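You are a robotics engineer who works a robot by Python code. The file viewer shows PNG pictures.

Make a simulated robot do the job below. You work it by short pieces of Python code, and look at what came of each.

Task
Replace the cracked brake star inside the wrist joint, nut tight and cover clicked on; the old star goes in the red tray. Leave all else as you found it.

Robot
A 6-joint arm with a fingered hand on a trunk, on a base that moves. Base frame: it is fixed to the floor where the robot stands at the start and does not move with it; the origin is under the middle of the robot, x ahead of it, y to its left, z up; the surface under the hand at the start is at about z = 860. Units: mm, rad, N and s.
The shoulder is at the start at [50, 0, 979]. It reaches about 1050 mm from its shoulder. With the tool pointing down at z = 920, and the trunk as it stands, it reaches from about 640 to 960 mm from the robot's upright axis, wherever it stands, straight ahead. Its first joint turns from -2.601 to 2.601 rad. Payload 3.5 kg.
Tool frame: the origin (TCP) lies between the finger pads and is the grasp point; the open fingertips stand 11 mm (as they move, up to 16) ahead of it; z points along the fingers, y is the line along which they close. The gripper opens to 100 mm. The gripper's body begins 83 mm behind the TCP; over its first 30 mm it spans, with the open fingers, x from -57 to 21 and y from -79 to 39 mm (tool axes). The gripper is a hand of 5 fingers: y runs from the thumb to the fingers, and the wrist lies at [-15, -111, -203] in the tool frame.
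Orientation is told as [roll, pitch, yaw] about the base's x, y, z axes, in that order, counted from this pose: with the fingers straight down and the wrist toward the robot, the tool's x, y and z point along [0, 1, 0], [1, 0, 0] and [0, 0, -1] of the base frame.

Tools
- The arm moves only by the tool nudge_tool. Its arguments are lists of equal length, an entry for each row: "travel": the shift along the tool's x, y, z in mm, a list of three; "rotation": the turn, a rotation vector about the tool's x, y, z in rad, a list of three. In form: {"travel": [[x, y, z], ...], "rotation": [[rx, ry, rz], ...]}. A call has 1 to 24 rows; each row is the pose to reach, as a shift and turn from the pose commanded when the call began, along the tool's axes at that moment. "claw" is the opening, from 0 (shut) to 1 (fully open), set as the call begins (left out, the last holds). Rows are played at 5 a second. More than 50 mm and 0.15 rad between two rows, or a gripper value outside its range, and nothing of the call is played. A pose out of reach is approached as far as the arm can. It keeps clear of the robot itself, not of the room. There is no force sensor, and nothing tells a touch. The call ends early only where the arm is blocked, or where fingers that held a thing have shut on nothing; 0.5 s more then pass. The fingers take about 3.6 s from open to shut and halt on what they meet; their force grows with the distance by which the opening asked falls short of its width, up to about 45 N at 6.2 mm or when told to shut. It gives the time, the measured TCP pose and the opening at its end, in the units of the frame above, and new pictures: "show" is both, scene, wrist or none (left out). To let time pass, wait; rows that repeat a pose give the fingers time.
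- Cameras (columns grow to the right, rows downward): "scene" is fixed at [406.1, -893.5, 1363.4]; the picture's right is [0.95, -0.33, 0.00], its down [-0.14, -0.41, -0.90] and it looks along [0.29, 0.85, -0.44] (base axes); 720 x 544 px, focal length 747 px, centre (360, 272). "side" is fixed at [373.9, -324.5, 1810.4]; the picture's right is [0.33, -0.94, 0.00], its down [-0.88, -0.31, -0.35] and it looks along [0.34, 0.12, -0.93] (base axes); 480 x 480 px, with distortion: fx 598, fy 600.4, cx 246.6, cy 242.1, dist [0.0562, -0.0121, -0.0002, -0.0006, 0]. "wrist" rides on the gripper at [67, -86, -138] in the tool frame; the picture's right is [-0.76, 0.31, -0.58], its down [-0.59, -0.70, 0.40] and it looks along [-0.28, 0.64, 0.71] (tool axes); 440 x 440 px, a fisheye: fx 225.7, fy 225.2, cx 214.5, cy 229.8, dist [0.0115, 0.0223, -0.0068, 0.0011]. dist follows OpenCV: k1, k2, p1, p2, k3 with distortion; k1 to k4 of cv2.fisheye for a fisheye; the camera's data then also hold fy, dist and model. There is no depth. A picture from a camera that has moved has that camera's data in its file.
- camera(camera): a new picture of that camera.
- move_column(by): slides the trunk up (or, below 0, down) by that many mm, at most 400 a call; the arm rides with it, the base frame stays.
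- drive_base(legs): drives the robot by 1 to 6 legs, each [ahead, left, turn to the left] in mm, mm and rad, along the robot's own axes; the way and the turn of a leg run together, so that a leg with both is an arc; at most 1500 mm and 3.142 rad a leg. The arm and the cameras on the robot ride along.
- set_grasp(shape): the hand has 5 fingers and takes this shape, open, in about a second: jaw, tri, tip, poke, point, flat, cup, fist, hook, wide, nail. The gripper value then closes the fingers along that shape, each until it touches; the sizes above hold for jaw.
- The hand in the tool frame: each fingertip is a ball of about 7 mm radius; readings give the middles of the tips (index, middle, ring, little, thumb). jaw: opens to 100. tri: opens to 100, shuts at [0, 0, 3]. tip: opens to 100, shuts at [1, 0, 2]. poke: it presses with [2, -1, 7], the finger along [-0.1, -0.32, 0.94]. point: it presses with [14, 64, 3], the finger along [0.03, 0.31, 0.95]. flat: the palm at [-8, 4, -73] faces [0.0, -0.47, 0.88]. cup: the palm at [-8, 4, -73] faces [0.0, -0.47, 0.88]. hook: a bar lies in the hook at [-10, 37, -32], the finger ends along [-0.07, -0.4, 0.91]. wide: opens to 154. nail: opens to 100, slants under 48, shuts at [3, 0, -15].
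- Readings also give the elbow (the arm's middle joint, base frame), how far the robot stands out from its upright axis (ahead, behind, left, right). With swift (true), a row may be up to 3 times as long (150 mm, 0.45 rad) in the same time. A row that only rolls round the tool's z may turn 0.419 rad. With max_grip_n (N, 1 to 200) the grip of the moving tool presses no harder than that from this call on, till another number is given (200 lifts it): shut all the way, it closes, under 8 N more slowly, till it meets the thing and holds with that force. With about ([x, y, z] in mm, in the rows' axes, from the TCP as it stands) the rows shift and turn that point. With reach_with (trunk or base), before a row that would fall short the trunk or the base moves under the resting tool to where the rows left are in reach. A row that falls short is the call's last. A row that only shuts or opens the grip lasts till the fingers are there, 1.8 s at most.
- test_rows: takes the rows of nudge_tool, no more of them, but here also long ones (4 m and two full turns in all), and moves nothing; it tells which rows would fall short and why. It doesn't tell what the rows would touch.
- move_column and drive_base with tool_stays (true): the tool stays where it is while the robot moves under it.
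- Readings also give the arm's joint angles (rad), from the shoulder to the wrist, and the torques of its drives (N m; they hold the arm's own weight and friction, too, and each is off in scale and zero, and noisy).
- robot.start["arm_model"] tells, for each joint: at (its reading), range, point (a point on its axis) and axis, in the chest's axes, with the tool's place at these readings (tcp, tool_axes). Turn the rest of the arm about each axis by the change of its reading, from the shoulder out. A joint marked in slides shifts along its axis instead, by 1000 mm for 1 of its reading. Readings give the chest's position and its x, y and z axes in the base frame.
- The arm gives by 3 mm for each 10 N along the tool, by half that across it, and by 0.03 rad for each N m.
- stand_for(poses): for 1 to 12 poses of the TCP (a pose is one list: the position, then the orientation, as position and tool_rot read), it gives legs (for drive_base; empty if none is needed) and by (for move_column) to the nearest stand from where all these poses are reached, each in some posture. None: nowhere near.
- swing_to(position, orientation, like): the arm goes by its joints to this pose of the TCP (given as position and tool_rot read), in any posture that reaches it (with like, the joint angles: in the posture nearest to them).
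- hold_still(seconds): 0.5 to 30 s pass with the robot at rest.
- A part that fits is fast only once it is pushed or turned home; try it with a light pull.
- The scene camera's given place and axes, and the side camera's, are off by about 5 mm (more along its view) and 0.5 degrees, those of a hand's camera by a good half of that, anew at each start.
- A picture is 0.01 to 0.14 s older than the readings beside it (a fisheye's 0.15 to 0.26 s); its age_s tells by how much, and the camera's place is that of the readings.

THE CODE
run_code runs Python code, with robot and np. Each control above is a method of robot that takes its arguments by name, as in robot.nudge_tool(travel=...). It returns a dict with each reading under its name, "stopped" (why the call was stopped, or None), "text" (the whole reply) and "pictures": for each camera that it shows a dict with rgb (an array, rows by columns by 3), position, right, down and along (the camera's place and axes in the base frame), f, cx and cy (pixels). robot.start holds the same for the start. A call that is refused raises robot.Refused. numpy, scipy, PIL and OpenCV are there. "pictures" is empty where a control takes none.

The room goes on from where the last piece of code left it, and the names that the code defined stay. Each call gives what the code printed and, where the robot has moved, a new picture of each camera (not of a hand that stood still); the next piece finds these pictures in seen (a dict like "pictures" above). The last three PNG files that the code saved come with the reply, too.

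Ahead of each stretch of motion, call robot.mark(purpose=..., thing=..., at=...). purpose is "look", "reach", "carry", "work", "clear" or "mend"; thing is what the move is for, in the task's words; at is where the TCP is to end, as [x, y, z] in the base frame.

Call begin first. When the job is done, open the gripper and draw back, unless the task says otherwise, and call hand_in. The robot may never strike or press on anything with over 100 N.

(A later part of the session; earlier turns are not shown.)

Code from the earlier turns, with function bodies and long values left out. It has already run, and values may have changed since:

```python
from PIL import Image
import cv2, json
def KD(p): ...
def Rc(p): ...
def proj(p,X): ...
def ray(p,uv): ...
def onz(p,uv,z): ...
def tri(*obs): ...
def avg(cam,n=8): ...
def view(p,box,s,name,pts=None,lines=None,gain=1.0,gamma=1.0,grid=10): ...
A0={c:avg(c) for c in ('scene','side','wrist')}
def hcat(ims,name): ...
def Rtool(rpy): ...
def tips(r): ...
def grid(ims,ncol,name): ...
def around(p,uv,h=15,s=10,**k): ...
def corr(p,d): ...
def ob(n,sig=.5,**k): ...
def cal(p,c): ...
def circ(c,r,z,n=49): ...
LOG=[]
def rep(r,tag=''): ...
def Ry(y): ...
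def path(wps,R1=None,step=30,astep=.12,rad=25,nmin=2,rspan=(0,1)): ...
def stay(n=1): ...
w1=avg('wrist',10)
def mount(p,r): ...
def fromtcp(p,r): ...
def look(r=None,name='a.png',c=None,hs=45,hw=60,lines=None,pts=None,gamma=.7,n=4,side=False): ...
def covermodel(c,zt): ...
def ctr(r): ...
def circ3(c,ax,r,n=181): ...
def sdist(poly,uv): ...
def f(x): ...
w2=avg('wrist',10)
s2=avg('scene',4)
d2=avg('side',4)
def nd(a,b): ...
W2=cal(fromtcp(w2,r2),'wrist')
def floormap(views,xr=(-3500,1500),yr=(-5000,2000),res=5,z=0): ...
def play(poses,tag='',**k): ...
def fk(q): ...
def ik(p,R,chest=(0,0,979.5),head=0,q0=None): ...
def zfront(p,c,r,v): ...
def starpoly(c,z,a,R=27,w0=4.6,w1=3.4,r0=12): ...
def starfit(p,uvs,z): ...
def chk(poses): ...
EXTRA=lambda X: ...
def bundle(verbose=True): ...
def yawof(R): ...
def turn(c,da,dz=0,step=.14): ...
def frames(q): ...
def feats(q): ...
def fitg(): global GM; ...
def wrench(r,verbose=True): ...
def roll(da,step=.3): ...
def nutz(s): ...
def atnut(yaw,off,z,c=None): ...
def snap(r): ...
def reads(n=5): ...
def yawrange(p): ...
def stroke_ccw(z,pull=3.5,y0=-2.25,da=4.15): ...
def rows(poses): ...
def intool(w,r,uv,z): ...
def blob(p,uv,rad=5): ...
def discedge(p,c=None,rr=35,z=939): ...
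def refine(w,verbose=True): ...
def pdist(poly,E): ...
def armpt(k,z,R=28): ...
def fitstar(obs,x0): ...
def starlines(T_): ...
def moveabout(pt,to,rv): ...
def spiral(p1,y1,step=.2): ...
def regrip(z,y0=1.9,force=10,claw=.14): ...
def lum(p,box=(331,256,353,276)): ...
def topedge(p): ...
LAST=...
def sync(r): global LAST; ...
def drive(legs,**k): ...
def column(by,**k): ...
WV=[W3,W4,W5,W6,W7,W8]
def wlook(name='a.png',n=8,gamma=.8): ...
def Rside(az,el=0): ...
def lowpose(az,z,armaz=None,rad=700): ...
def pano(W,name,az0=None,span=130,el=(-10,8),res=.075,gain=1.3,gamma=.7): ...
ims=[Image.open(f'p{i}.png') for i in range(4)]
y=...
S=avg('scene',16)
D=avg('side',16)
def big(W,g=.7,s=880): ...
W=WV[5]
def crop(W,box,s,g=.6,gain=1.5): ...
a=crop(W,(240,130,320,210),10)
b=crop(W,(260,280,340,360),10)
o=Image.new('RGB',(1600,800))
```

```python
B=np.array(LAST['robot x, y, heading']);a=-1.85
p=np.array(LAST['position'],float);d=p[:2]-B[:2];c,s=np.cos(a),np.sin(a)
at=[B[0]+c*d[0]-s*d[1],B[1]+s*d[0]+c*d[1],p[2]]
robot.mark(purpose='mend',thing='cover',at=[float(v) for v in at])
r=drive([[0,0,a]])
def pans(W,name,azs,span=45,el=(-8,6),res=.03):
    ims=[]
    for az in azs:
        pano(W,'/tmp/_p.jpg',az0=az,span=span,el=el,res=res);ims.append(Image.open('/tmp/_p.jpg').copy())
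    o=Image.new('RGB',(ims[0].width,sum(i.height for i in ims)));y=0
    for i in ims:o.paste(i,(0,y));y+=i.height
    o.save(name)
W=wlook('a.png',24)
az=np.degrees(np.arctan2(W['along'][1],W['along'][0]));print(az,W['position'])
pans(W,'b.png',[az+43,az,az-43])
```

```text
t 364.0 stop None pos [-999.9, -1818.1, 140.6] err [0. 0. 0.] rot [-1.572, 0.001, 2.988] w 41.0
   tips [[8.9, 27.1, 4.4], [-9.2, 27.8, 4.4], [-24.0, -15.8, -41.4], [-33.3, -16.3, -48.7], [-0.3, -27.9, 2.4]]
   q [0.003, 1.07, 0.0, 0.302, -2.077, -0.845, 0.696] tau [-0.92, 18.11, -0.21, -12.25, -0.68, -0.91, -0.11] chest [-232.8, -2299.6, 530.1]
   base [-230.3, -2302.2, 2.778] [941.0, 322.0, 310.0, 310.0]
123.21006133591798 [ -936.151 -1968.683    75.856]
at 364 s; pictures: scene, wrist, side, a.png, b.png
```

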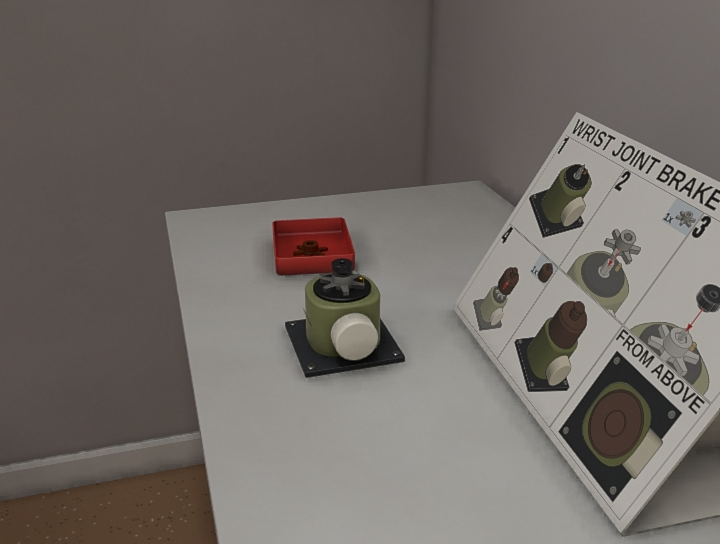

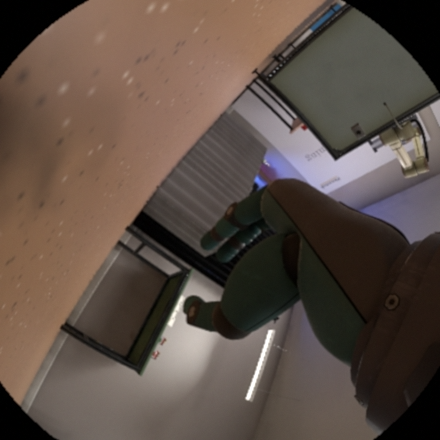

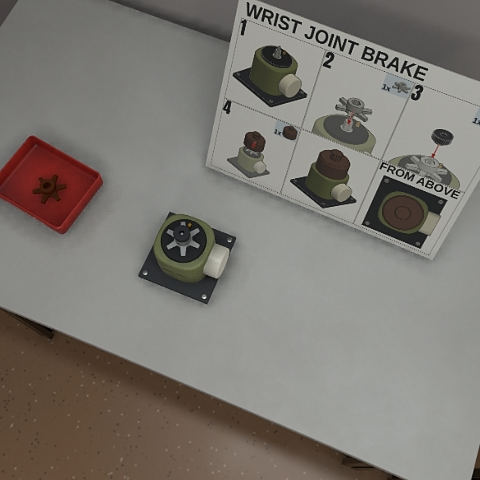

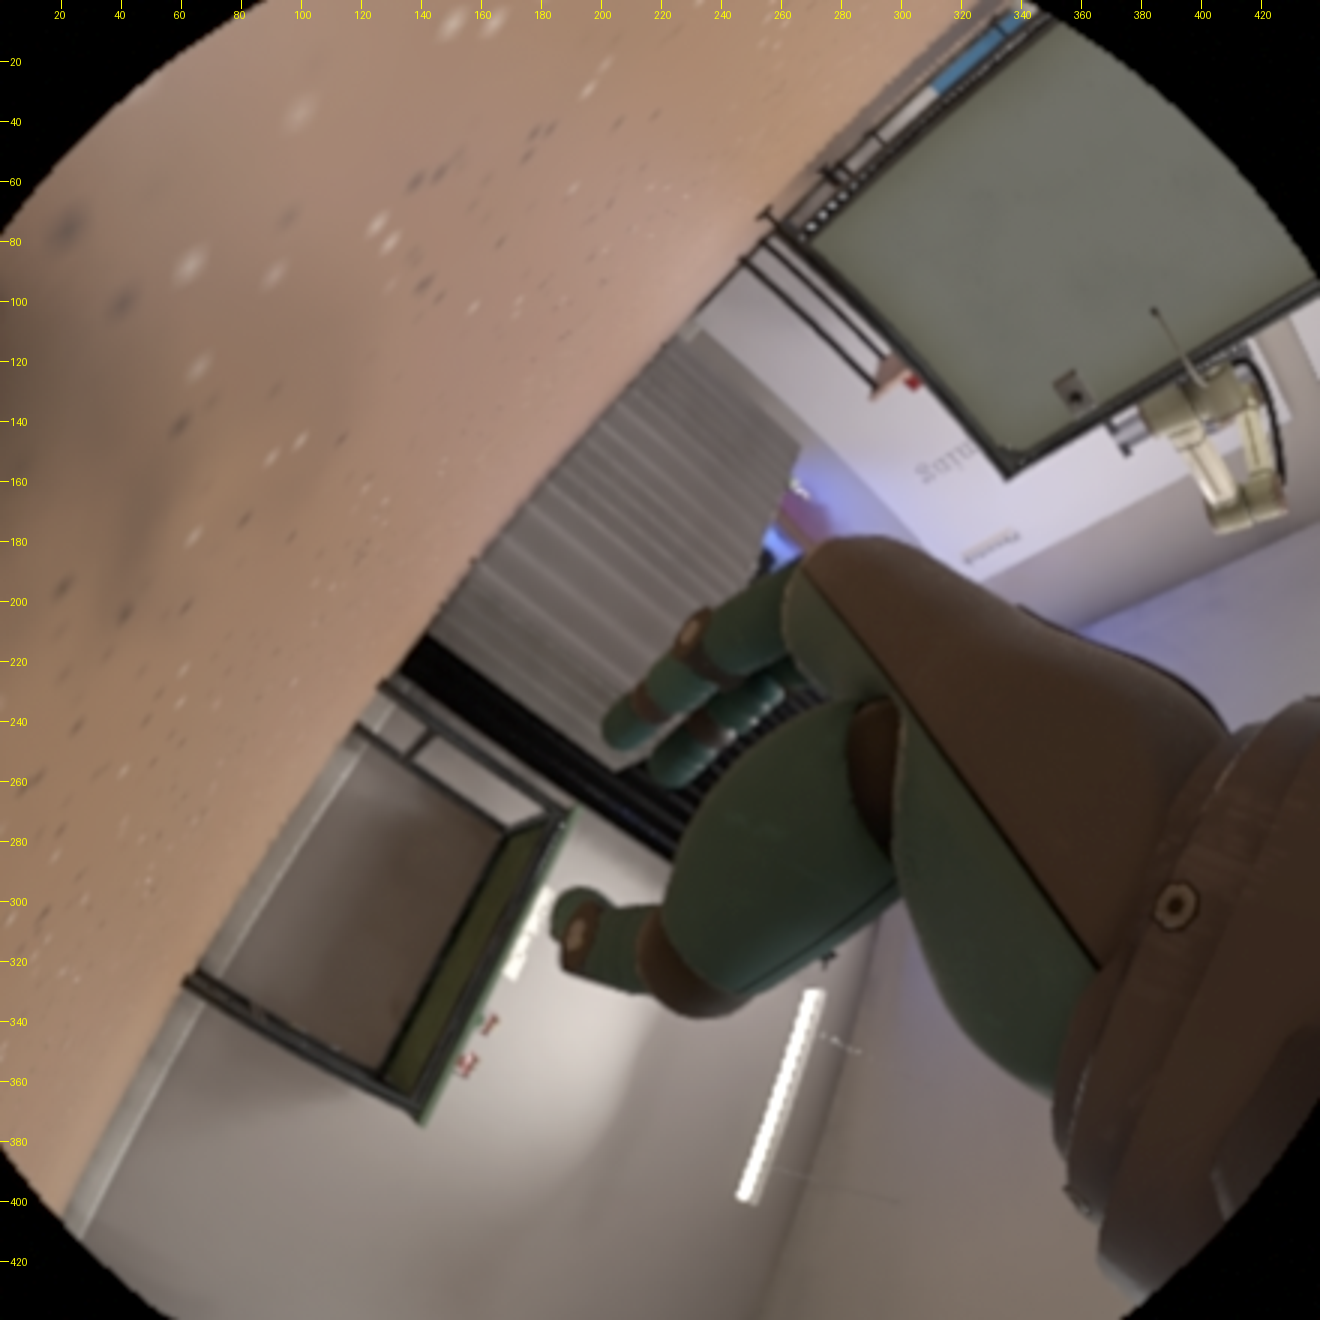

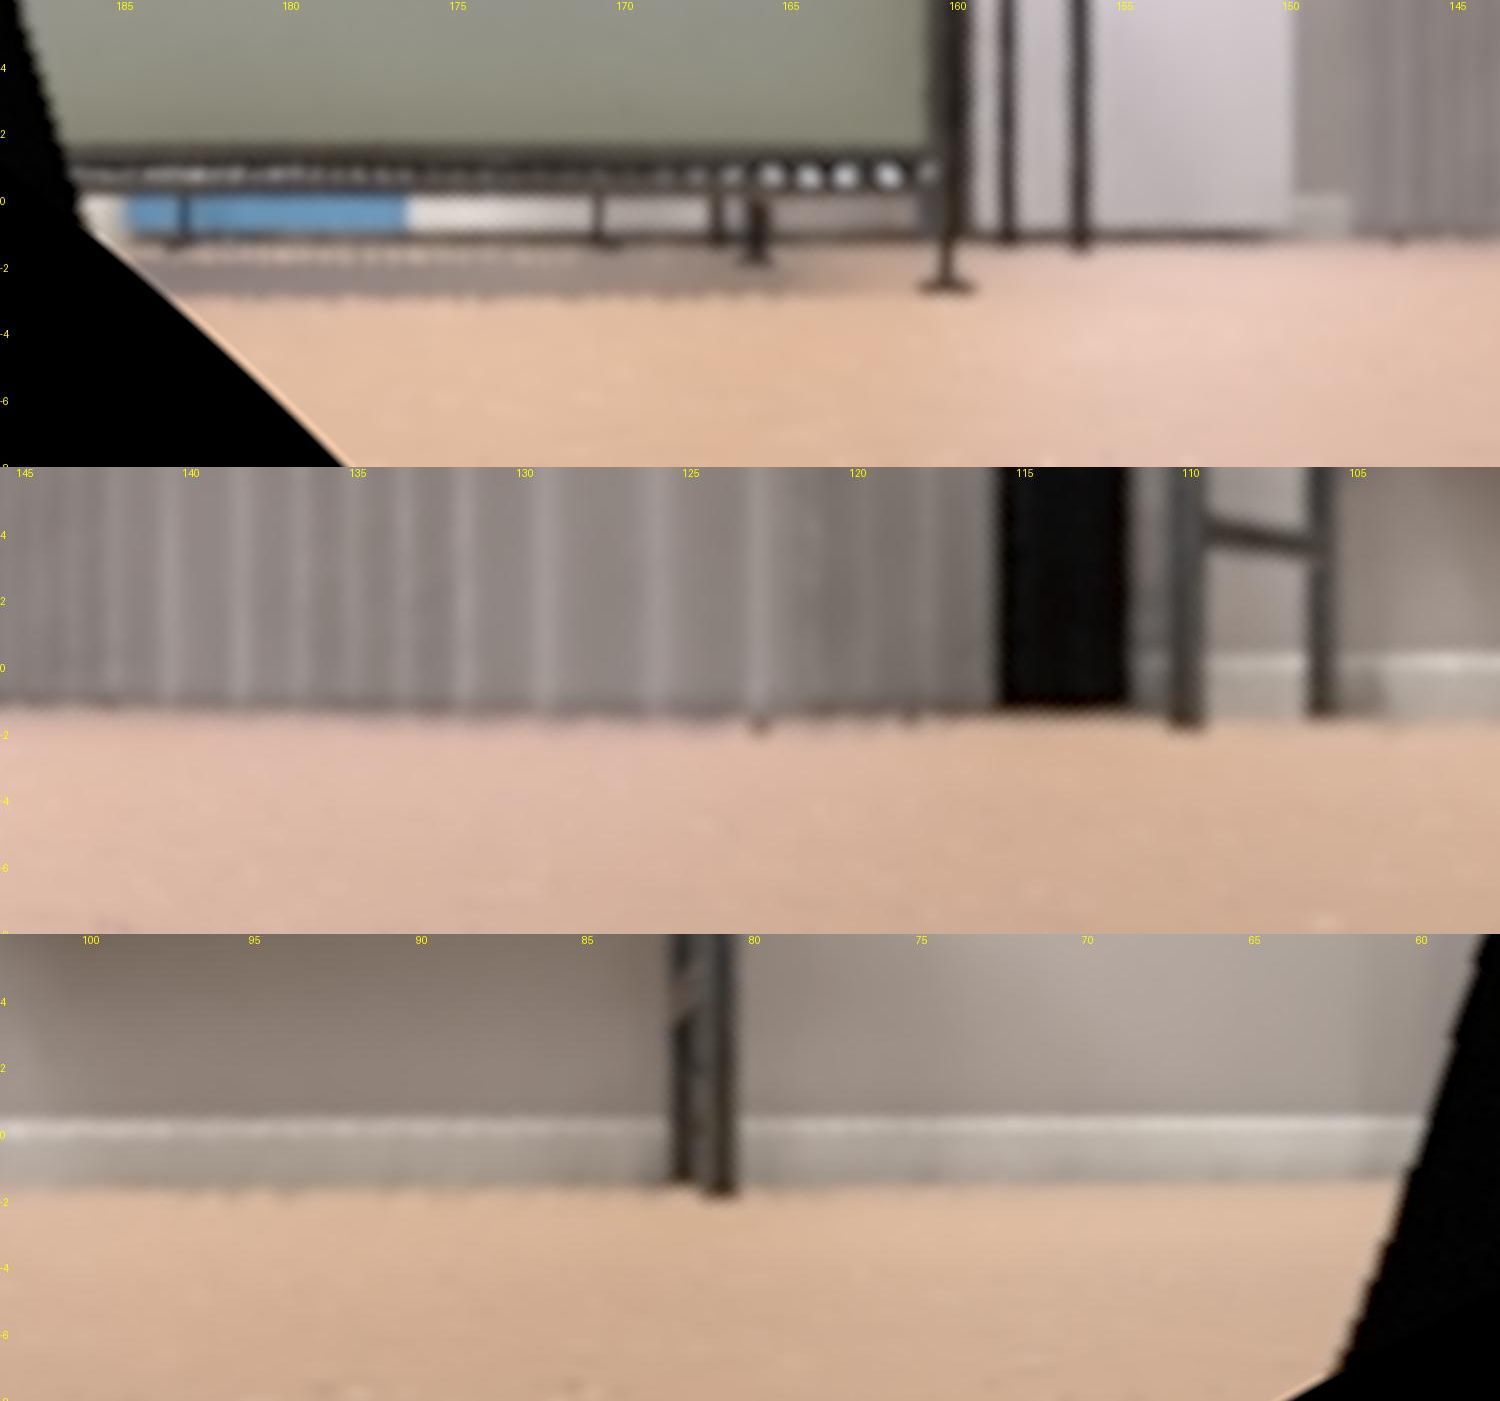

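```python
pano(W,'a.png',az0=114,span=14,el=(-4,4),res=.01,gain=5,gamma=.7)
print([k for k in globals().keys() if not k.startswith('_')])
```

```text
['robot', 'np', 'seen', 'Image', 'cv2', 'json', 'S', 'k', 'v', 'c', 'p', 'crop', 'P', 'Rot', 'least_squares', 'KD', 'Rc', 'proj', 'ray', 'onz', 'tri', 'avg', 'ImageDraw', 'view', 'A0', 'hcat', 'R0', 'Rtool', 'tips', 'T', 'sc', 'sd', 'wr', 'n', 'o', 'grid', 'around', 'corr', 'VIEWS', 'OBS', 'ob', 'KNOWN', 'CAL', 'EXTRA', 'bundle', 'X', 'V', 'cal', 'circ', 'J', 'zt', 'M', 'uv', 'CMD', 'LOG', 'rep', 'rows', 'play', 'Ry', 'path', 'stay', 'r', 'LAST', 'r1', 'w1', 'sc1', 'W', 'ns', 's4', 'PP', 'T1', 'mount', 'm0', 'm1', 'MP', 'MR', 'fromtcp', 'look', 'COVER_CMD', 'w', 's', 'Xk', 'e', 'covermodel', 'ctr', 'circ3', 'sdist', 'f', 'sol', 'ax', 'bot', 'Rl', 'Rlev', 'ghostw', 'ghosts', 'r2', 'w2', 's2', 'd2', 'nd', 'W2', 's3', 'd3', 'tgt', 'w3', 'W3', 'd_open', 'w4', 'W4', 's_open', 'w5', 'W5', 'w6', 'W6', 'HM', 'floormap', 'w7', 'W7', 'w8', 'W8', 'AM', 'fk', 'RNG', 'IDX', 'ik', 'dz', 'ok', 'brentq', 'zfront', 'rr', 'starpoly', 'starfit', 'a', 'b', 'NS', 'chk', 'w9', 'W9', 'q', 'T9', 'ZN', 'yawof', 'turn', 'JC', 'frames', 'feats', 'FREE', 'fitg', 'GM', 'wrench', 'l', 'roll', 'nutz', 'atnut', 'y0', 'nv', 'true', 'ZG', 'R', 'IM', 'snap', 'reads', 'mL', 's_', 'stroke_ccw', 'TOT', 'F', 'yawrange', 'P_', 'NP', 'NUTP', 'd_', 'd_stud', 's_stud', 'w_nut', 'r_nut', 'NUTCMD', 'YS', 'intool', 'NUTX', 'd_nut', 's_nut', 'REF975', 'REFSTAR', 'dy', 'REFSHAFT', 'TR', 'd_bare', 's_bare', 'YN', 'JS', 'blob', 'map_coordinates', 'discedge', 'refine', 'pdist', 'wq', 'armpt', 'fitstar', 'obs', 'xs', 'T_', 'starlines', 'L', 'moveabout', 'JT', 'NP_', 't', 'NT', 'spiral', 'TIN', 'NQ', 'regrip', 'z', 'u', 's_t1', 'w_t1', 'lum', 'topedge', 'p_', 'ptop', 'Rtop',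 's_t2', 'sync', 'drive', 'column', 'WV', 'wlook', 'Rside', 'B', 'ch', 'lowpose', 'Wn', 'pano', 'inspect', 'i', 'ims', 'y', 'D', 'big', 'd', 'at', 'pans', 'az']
at 364 s; pictures: a.png
```

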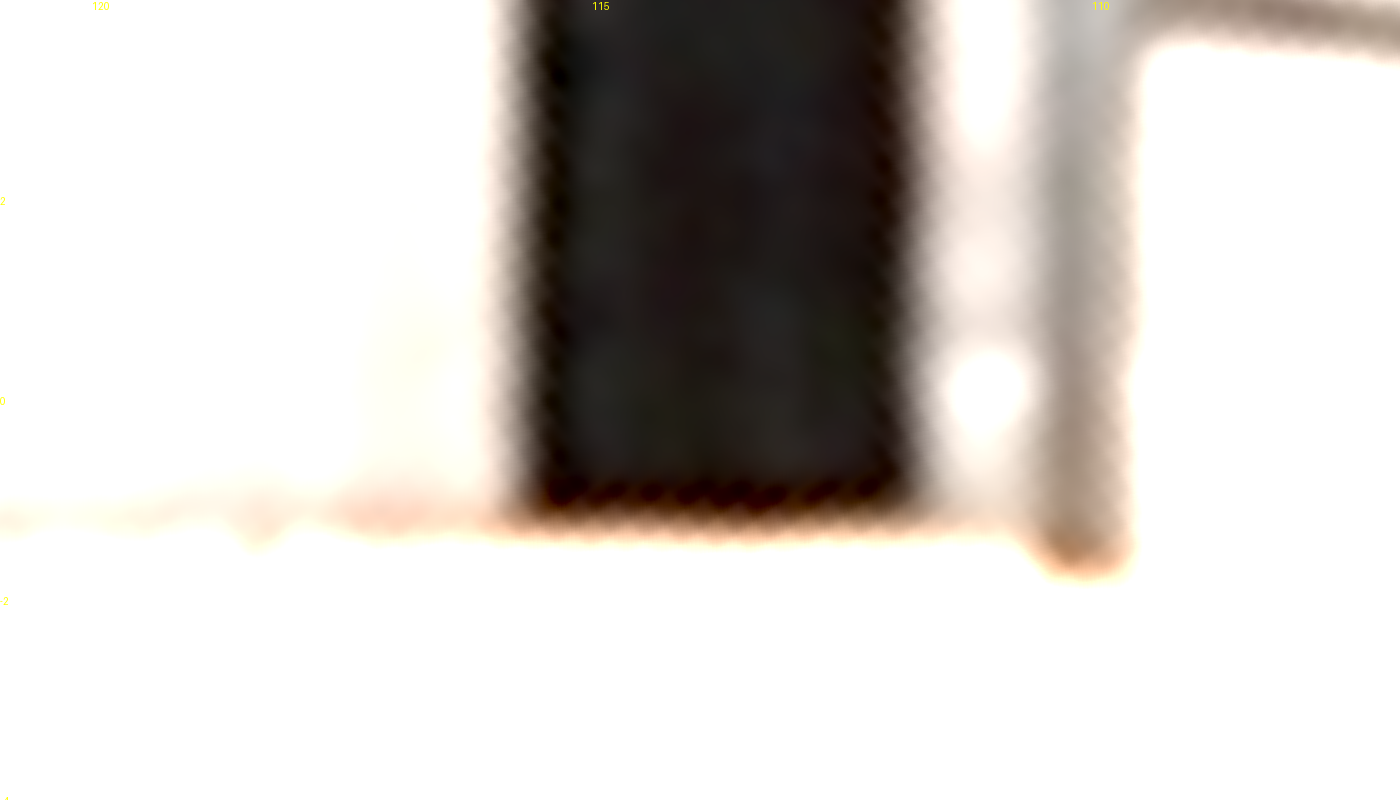

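```python
print(type(LOG),len(LOG))
for e in LOG[:8]:
    if isinstance(e,(tuple,list)):
        for x in e:
            if isinstance(x,dict):print({k:x[k] for k in ['time','position','tool_rot','grip_width','stopped','fingertips'] if k in x}, list(x.get('pictures',{}).keys()))
            else:print(str(x)[:100])
    else:
        print({k:e[k] for k in ['time','position','tool_rot','grip_width','stopped','fingertips'] if k in e}, list(e.get('pictures',{}).keys()))
for n in ['r1','r2']:
    x=globals()[n];print(n,x['time'],list(x['pictures'].keys()));print(x['text'][:1500])
for n in ['w1','sc1','w2','s2','d2','W2','s3','d3','w3','W3']:
    x=globals()[n]
    print(n,type(x),[k for k in x.keys()] if isinstance(x,dict) else '')
```

```text
<class 'list'> 139

[ 737.2   85.  1070.3]
[[ 0.  1.  0.]
 [ 1.  0.  0.]
 [ 0.  0. -1.]]
{'time': 0.9, 'position': [737.2, 84.6, 1070.3], 'tool_rot': [-0.002, -0.002, 0.0], 'grip_width': 100.0, 'stopped': None, 'fingertips': [[9.2, 54.4, -0.2], [-9.1, 56.8, 3.0], [-24.0, -15.9, -35.4], [-35.5, -13.5, -42.3], [0.3, -58.3, 2.3]]} []

[ 648.4 -124.1 1030. ]
[[ 0.  1.  0.]
 [ 1.  0.  0.]
 [ 0.  0. -1.]]
{'time': 4.4, 'position': [648.6, -125.9, 1029.9], 'tool_rot': [-0.002, -0.002, 0.0], 'grip_width': 48.2, 'stopped': None, 'fingertips': [[9.1, 31.1, 3.9], [-9.2, 31.5, 4.6], [-24.2, -17.4, -40.8], [-32.4, -16.0, -49.1], [-0.3, -32.0, 3.1]]} []

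[ 648.  -125.8  994.4]
[[ 0.  1.  0.]
 [ 1.  0.  0.]
 [ 0.  0. -1.]]
{'time': 5.9, 'position': [648.9, -127.2, 993.7], 'tool_rot': [-0.001, -0.002, 0.0], 'grip_width': 48.2, 'stopped': None, 'fingertips': [[9.1, 31.1, 3.9], [-9.2, 31.5, 4.6], [-24.2, -17.4, -40.8], [-32.4, -16.0, -49.1], [-0.3, -32.0, 3.1]]} []

[ 648.  -125.8  994.4]
[[ 0.  1.  0.]
 [ 1.  0.  0.]
 [ 0.  0. -1.]]
{'time': 8.0, 'position': [649.7, -126.5, 993.4], 'tool_rot': [-0.002, -0.002, 0.0], 'grip_width': 17.6, 'stopped': None, 'fingertips': [[7.3, 14.3, 4.6], [-9.4, 15.4, 3.8], [-22.9, -19.6, -47.7], [-31.1, -17.4, -57.7], [0.9, -17.3, 3.0]]} []

[ 648.  -125.8 1054.4]
[[ 0.  1.  0.]
 [ 1.  0.  0.]
 [ 0.  0. -1.]]
{'time': 10.5, 'position': [649.7, -126.3, 1053.9], 'tool_rot': [-0.002, -0.002, 0.0], 'grip_width': 10.6, 'stopped': None, 'fingertips': [[7.2, 5.5, 2.0], [-9.6, 14.1, 3.4], [-23.2, -18.6, -54.5], [-32.2, -16.6, -62.9], [3.6, -15.3, 0.8]]} []

[ 655. -290.  915.]
[[-0.001  1.    -0.012]
 [ 0.99  -0.001 -0.14 ]
 [-0.14  -0.012 -0.99 ]]
{'time': 11.6, 'position': [650.9, -188.0, 1054.1], 'tool_rot': [-0.036, 0.002, 0.001], 'grip_width': 0.1, 'stopped': 'stopped in row 4: the held thing left the tool; the commanded pose is now the measured one', 'fingertips': [[9.3, 4.0, 0.9], [-9.1, 4.5, 3.2], [-23.7, -17.0, -41.1], [-33.0, -16.0, -49.4], [-0.6, -7.0, 3.3]]} []

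[ 540. -470. 1190.]
[[ 1.    -0.029  0.   ]
 [-0.029 -1.     0.   ]
 [ 0.    -0.    -1.   ]]
{'time': 29.5, 'position': [540.5, -468.0, 1190.1], 'tool_rot': [0.0, -0.005, -1.597], 'grip_width': 0.1, 'stopped': None, 'fingertips': [[7.9, 5.7, 0.5], [-9.2, 4.2, 3.6], [-22.9, -18.0, -49.2], [-32.0, -17.5, -57.1], [-0.3, -4.3, 2.0]]} []

[ 250. -660. 1120.]
[[ 0.598 -0.801  0.   ]
 [-0.801 -0.598  0.   ]
 [ 0.     0.    -1.   ]]
{'time': 32.8, 'position': [248.1, -660.2, 1120.9], 'tool_rot': [0.006, -0.001, -2.5], 'grip_width': 16.3, 'stopped': None, 'fingertips': [[8.7, 14.4, 2.7], [-9.0, 15.0, 3.5], [-22.9, -17.2, -40.6], [-33.1, -16.4, -49.5], [0.6, -16.3, 3.1]]} []
r1 4.4 []
time: 4.4
position: [648.6, -125.9, 1029.9]
tool_rot: [-0.002, -0.002, 0.0]
grip_width: 48.2
shape: tri
fingertips: [[9.1, 31.1, 3.9], [-9.2, 31.5, 4.6], [-24.2, -17.4, -40.8], [-32.4, -16.0, -49.1], [-0.3, -32.0, 3.1]]
joint angles: [0.281, 2.032, 0.0, 0.087, 0.169, -1.407, -0.255]
joint torques: [-0.49, 12.99, -0.22, 11.41, 0.09, 0.61, -0.1]
elbow: [451.6, -118.6, 1185.9]
joints allow a turn about the tool's z of: [1.745, -0.698]
trunk travel left (down, up): [-474.0, 236.0]
robot x, y, heading: [-0.3, -2.1, 0.004]
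stands out: [711.0, 310.0, 310.0, 310.0]
chest position: [-0.7, 0.3, 979.7]
chest axes: [[1.0, 0.0, 0.0007], [0.0, 1.0, -0.0003], [-0.0007, 0.0003, 1.0]]
r2 11.6 []
time: 11.6
position: [650.9, -188.0, 1054.1]
tool_rot: [-0.036, 0.002, 0.001]
grip_width: 0.1
shape: tri
fingertips: [[9.3, 4.0, 0.9], [-9.1, 4.5, 3.2], [-23.7, -17.0, -41.1], [-33.0, -16.0, -49.4], [-0.6, -7.0, 3.3]]
joint angles: [0.377, 2.058, 0.0, 0.117, 0.197, -1.443, -0.354]
joint torques: [-1.14, 13.74, -0.21, 11.52, 0.16, 0.71, -0.06]
elbow: [459.3, -161.9, 1212.3]
joints allow a turn about the tool's z of: [1.745, -0.524]
trunk travel left (down, up): [-474.0, 236.0]
robot x, y, heading: [-0.3, -2.1, 0.004]
stands out: [693.0, 310.0, 310.0, 310.0]
chest position: [-1.2, 0.5, 979.3]
chest axes: [[1.0, 0.0001, 0.0008], [-0.0001, 1.0, 0.0], [-0.0008, 0.0, 1.0]]
stopped in row 4: the held thing left the tool; the commanded pose is now the measured one
w1 <class 'dict'> ['position', 'right', 'down', 'along', 'f', 'cx', 'cy', 'fy', 'dist', 'model', 'age_s', 'rgb', 'sd', 'flt']
sc1 <class 'dict'> ['position', 'right', 'down', 'along', 'f', 'cx', 'cy', 'age_s', 'rgb', 'sd', 'flt']
w2 <class 'dict'> ['position', 'right', 'down', 'along', 'f', 'cx', 'cy', 'fy', 'dist', 'model', 'age_s', 'rgb', 'sd', 'flt']
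s2 <class 'dict'> ['position', 'right', 'down', 'along', 'f', 'cx', 'cy', 'age_s', 'rgb', 'sd', 'flt']
d2 <class 'dict'> ['position', 'right', 'down', 'along', 'f', 'cx', 'cy', 'fy', 'dist', 'model', 'age_s', 'rgb', 'sd', 'flt']
W2 <class 'dict'> ['position', 'right', 'down', 'along', 'f', 'cx', 'cy', 'fy', 'dist', 'model', 'age_s', 'rgb', 'sd', 'flt']
s3 <class 'dict'> ['position', 'right', 'down', 'along', 'f', 'cx', 'cy', 'age_s', 'rgb']
d3 <class 'dict'> ['position', 'right', 'down', 'along', 'f', 'cx', 'cy', 'fy', 'dist', 'model', 'age_s', 'rgb']
w3 <class 'dict'> ['position', 'right', 'down', 'along', 'f', 'cx', 'cy', 'fy', 'dist', 'model', 'age_s', 'rgb', 'sd', 'flt']
W3 <class 'dict'> ['position', 'right', 'down', 'along', 'f', 'cx', 'cy', 'fy', 'dist', 'model', 'age_s', 'rgb', 'sd', 'flt']
at 364 s; pictures: none, as the robot has not moved
```

```python
def g8(p,g=.8,s=1):
    a=p['flt'] if 'flt' in p else p['rgb'].astype(float)
    im=Image.fromarray((np.clip(a/255,0,1)**g*255).astype(np.uint8));return im.resize((int(im.width*s),int(im.height*s)),Image.LANCZOS)
o=Image.new('RGB',(1760,880));o.paste(g8(w1,s=2),(0,0));o.paste(g8(w2,s=2),(880,0));o.save('a.png')
o=Image.new('RGB',(1080+816,816));o.paste(g8(s2,s=1.5),(0,0));o.paste(g8(d2,s=1.7),(1080,0));o.save('b.png')
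o=Image.new('RGB',(1080+816,816));o.paste(g8(A0['scene'],s=1.5),(0,0));o.paste(g8(A0['side'],s=1.7),(1080,0));o.save('c.png')
print(w2['sd'],s2['sd'],d2['sd'],w1['sd'])
```

```text
4.551414354391059 0.6029548789494881 0.6031898929549966 6.236770600738774
at 364 s; pictures: a.png, b.png, c.png
```

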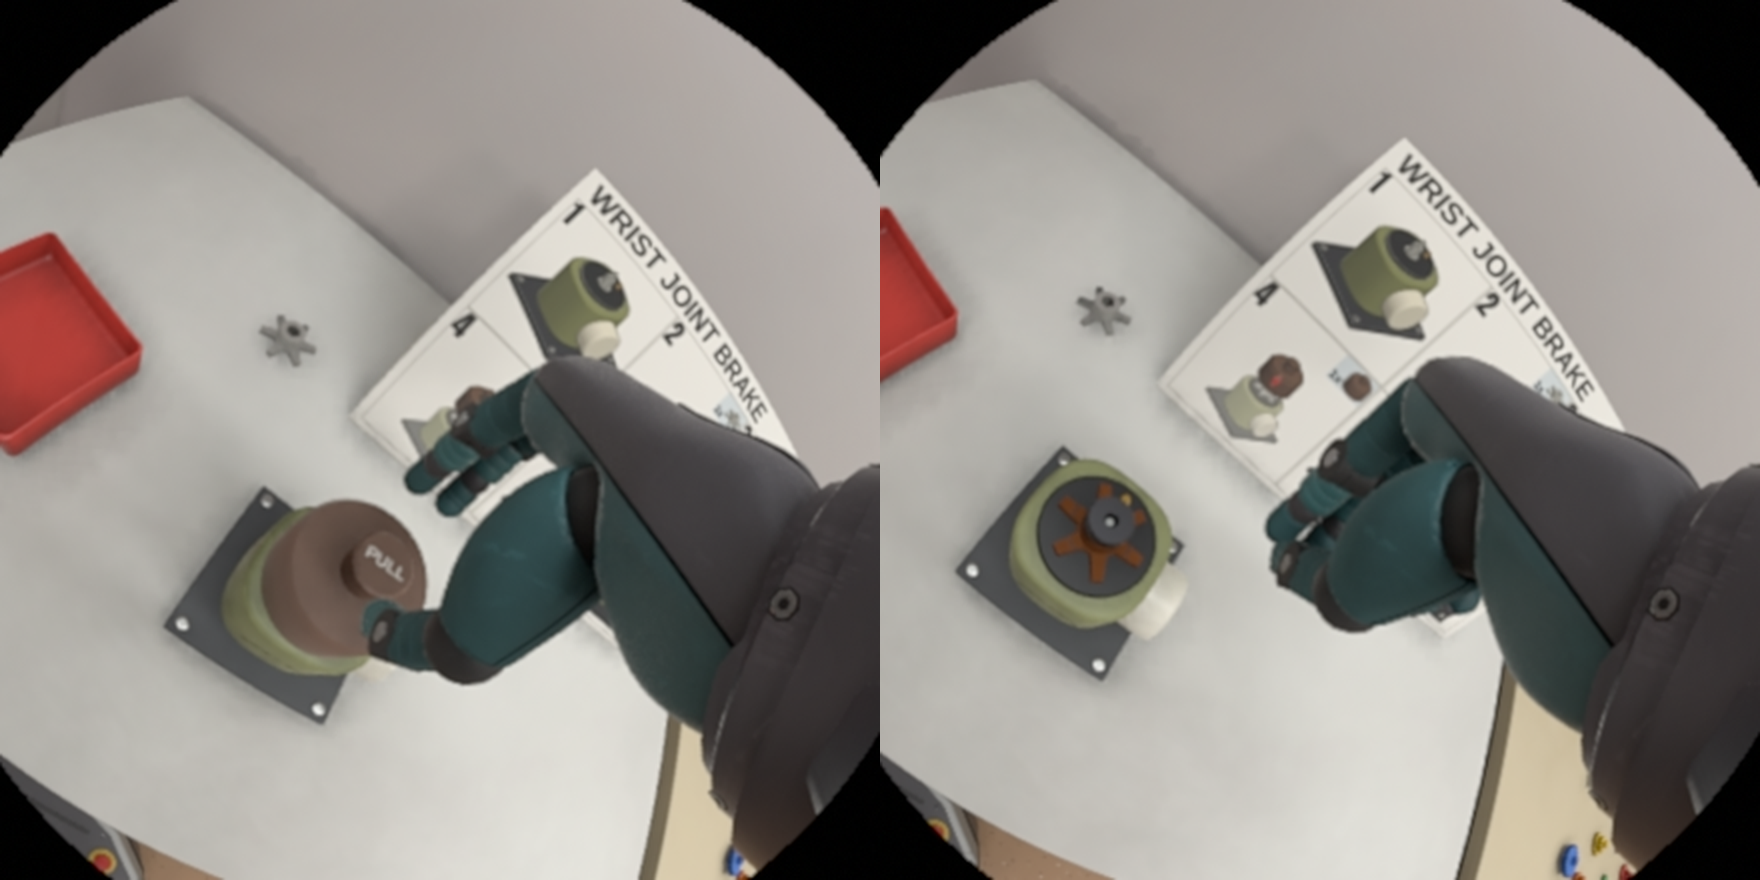

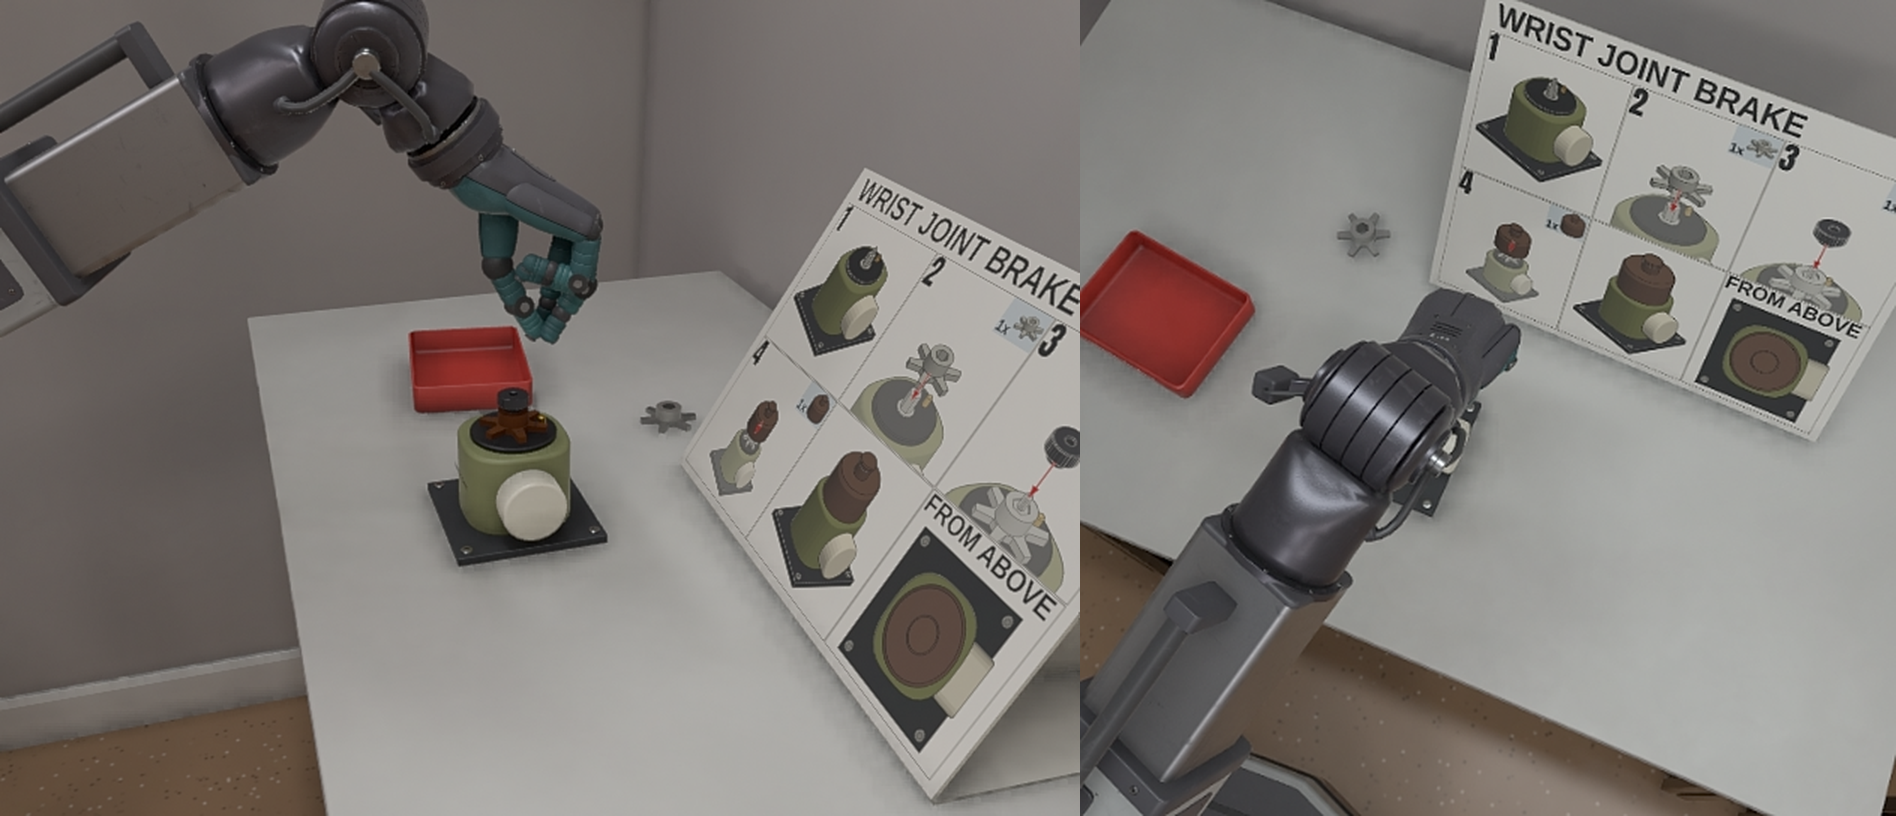

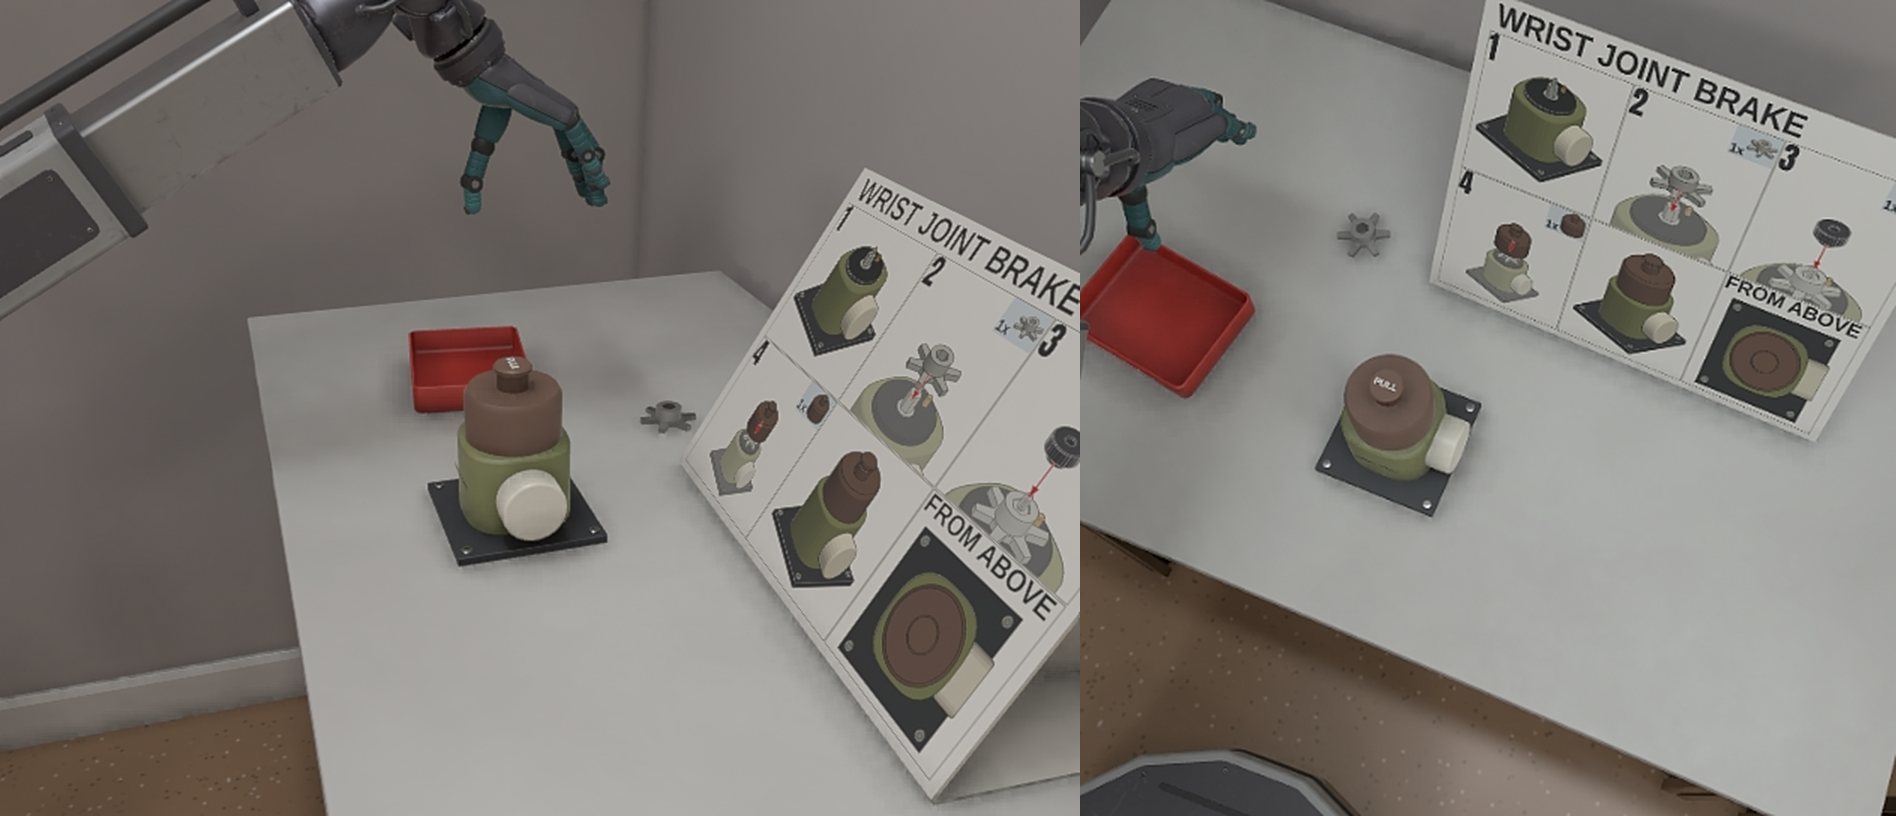

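```python
def dif(a,b,g=8,s=2,bl=1.2):
    A=a['flt'] if 'flt' in a else a['rgb'].astype(float);Bb=b['flt'] if 'flt' in b else b['rgb'].astype(float)
    k=np.median(A,axis=(0,1))/np.median(Bb,axis=(0,1))
    k=np.median((A+1)/(Bb+1),axis=(0,1))
    d=cv2.GaussianBlur(A-k*Bb,(0,0),bl)
    im=Image.fromarray(np.clip(128+g*d,0,255).astype(np.uint8));return im.resize((int(im.width*s),int(im.height*s)),Image.BICUBIC)
print(W2['position'],w2['position'],W2['sd'],np.abs(W2['flt']-w2['flt']).mean())
dif(s2,S if isinstance(S,dict) and 'flt' in S else avg('scene'),10,2).save('a.png')
dif(d2,D,10,2.5).save('b.png')
a=w2['flt'];hp=a-cv2.GaussianBlur(a,(0,0),25)
rg=cv2.GaussianBlur(a[...,0]-a[...,2],(0,0),2)
o=Image.new('RGB',(1760,880))
o.paste(Image.fromarray(np.clip((cv2.GaussianBlur(a,(0,0),1.2)-170)*4,0,255).astype(np.uint8)).resize((880,880)),(0,0))
o.paste(Image.fromarray(np.clip(60+12*rg,0,255).astype(np.uint8)).resize((880,880)),(880,0));o.save('c.png')
```

```text
[ 564.57  -118.376 1190.95 ] [ 562.7 -115.5 1190.7] 4.551414354391059 0.0
at 364 s; pictures: a.png, b.png, c.png
```

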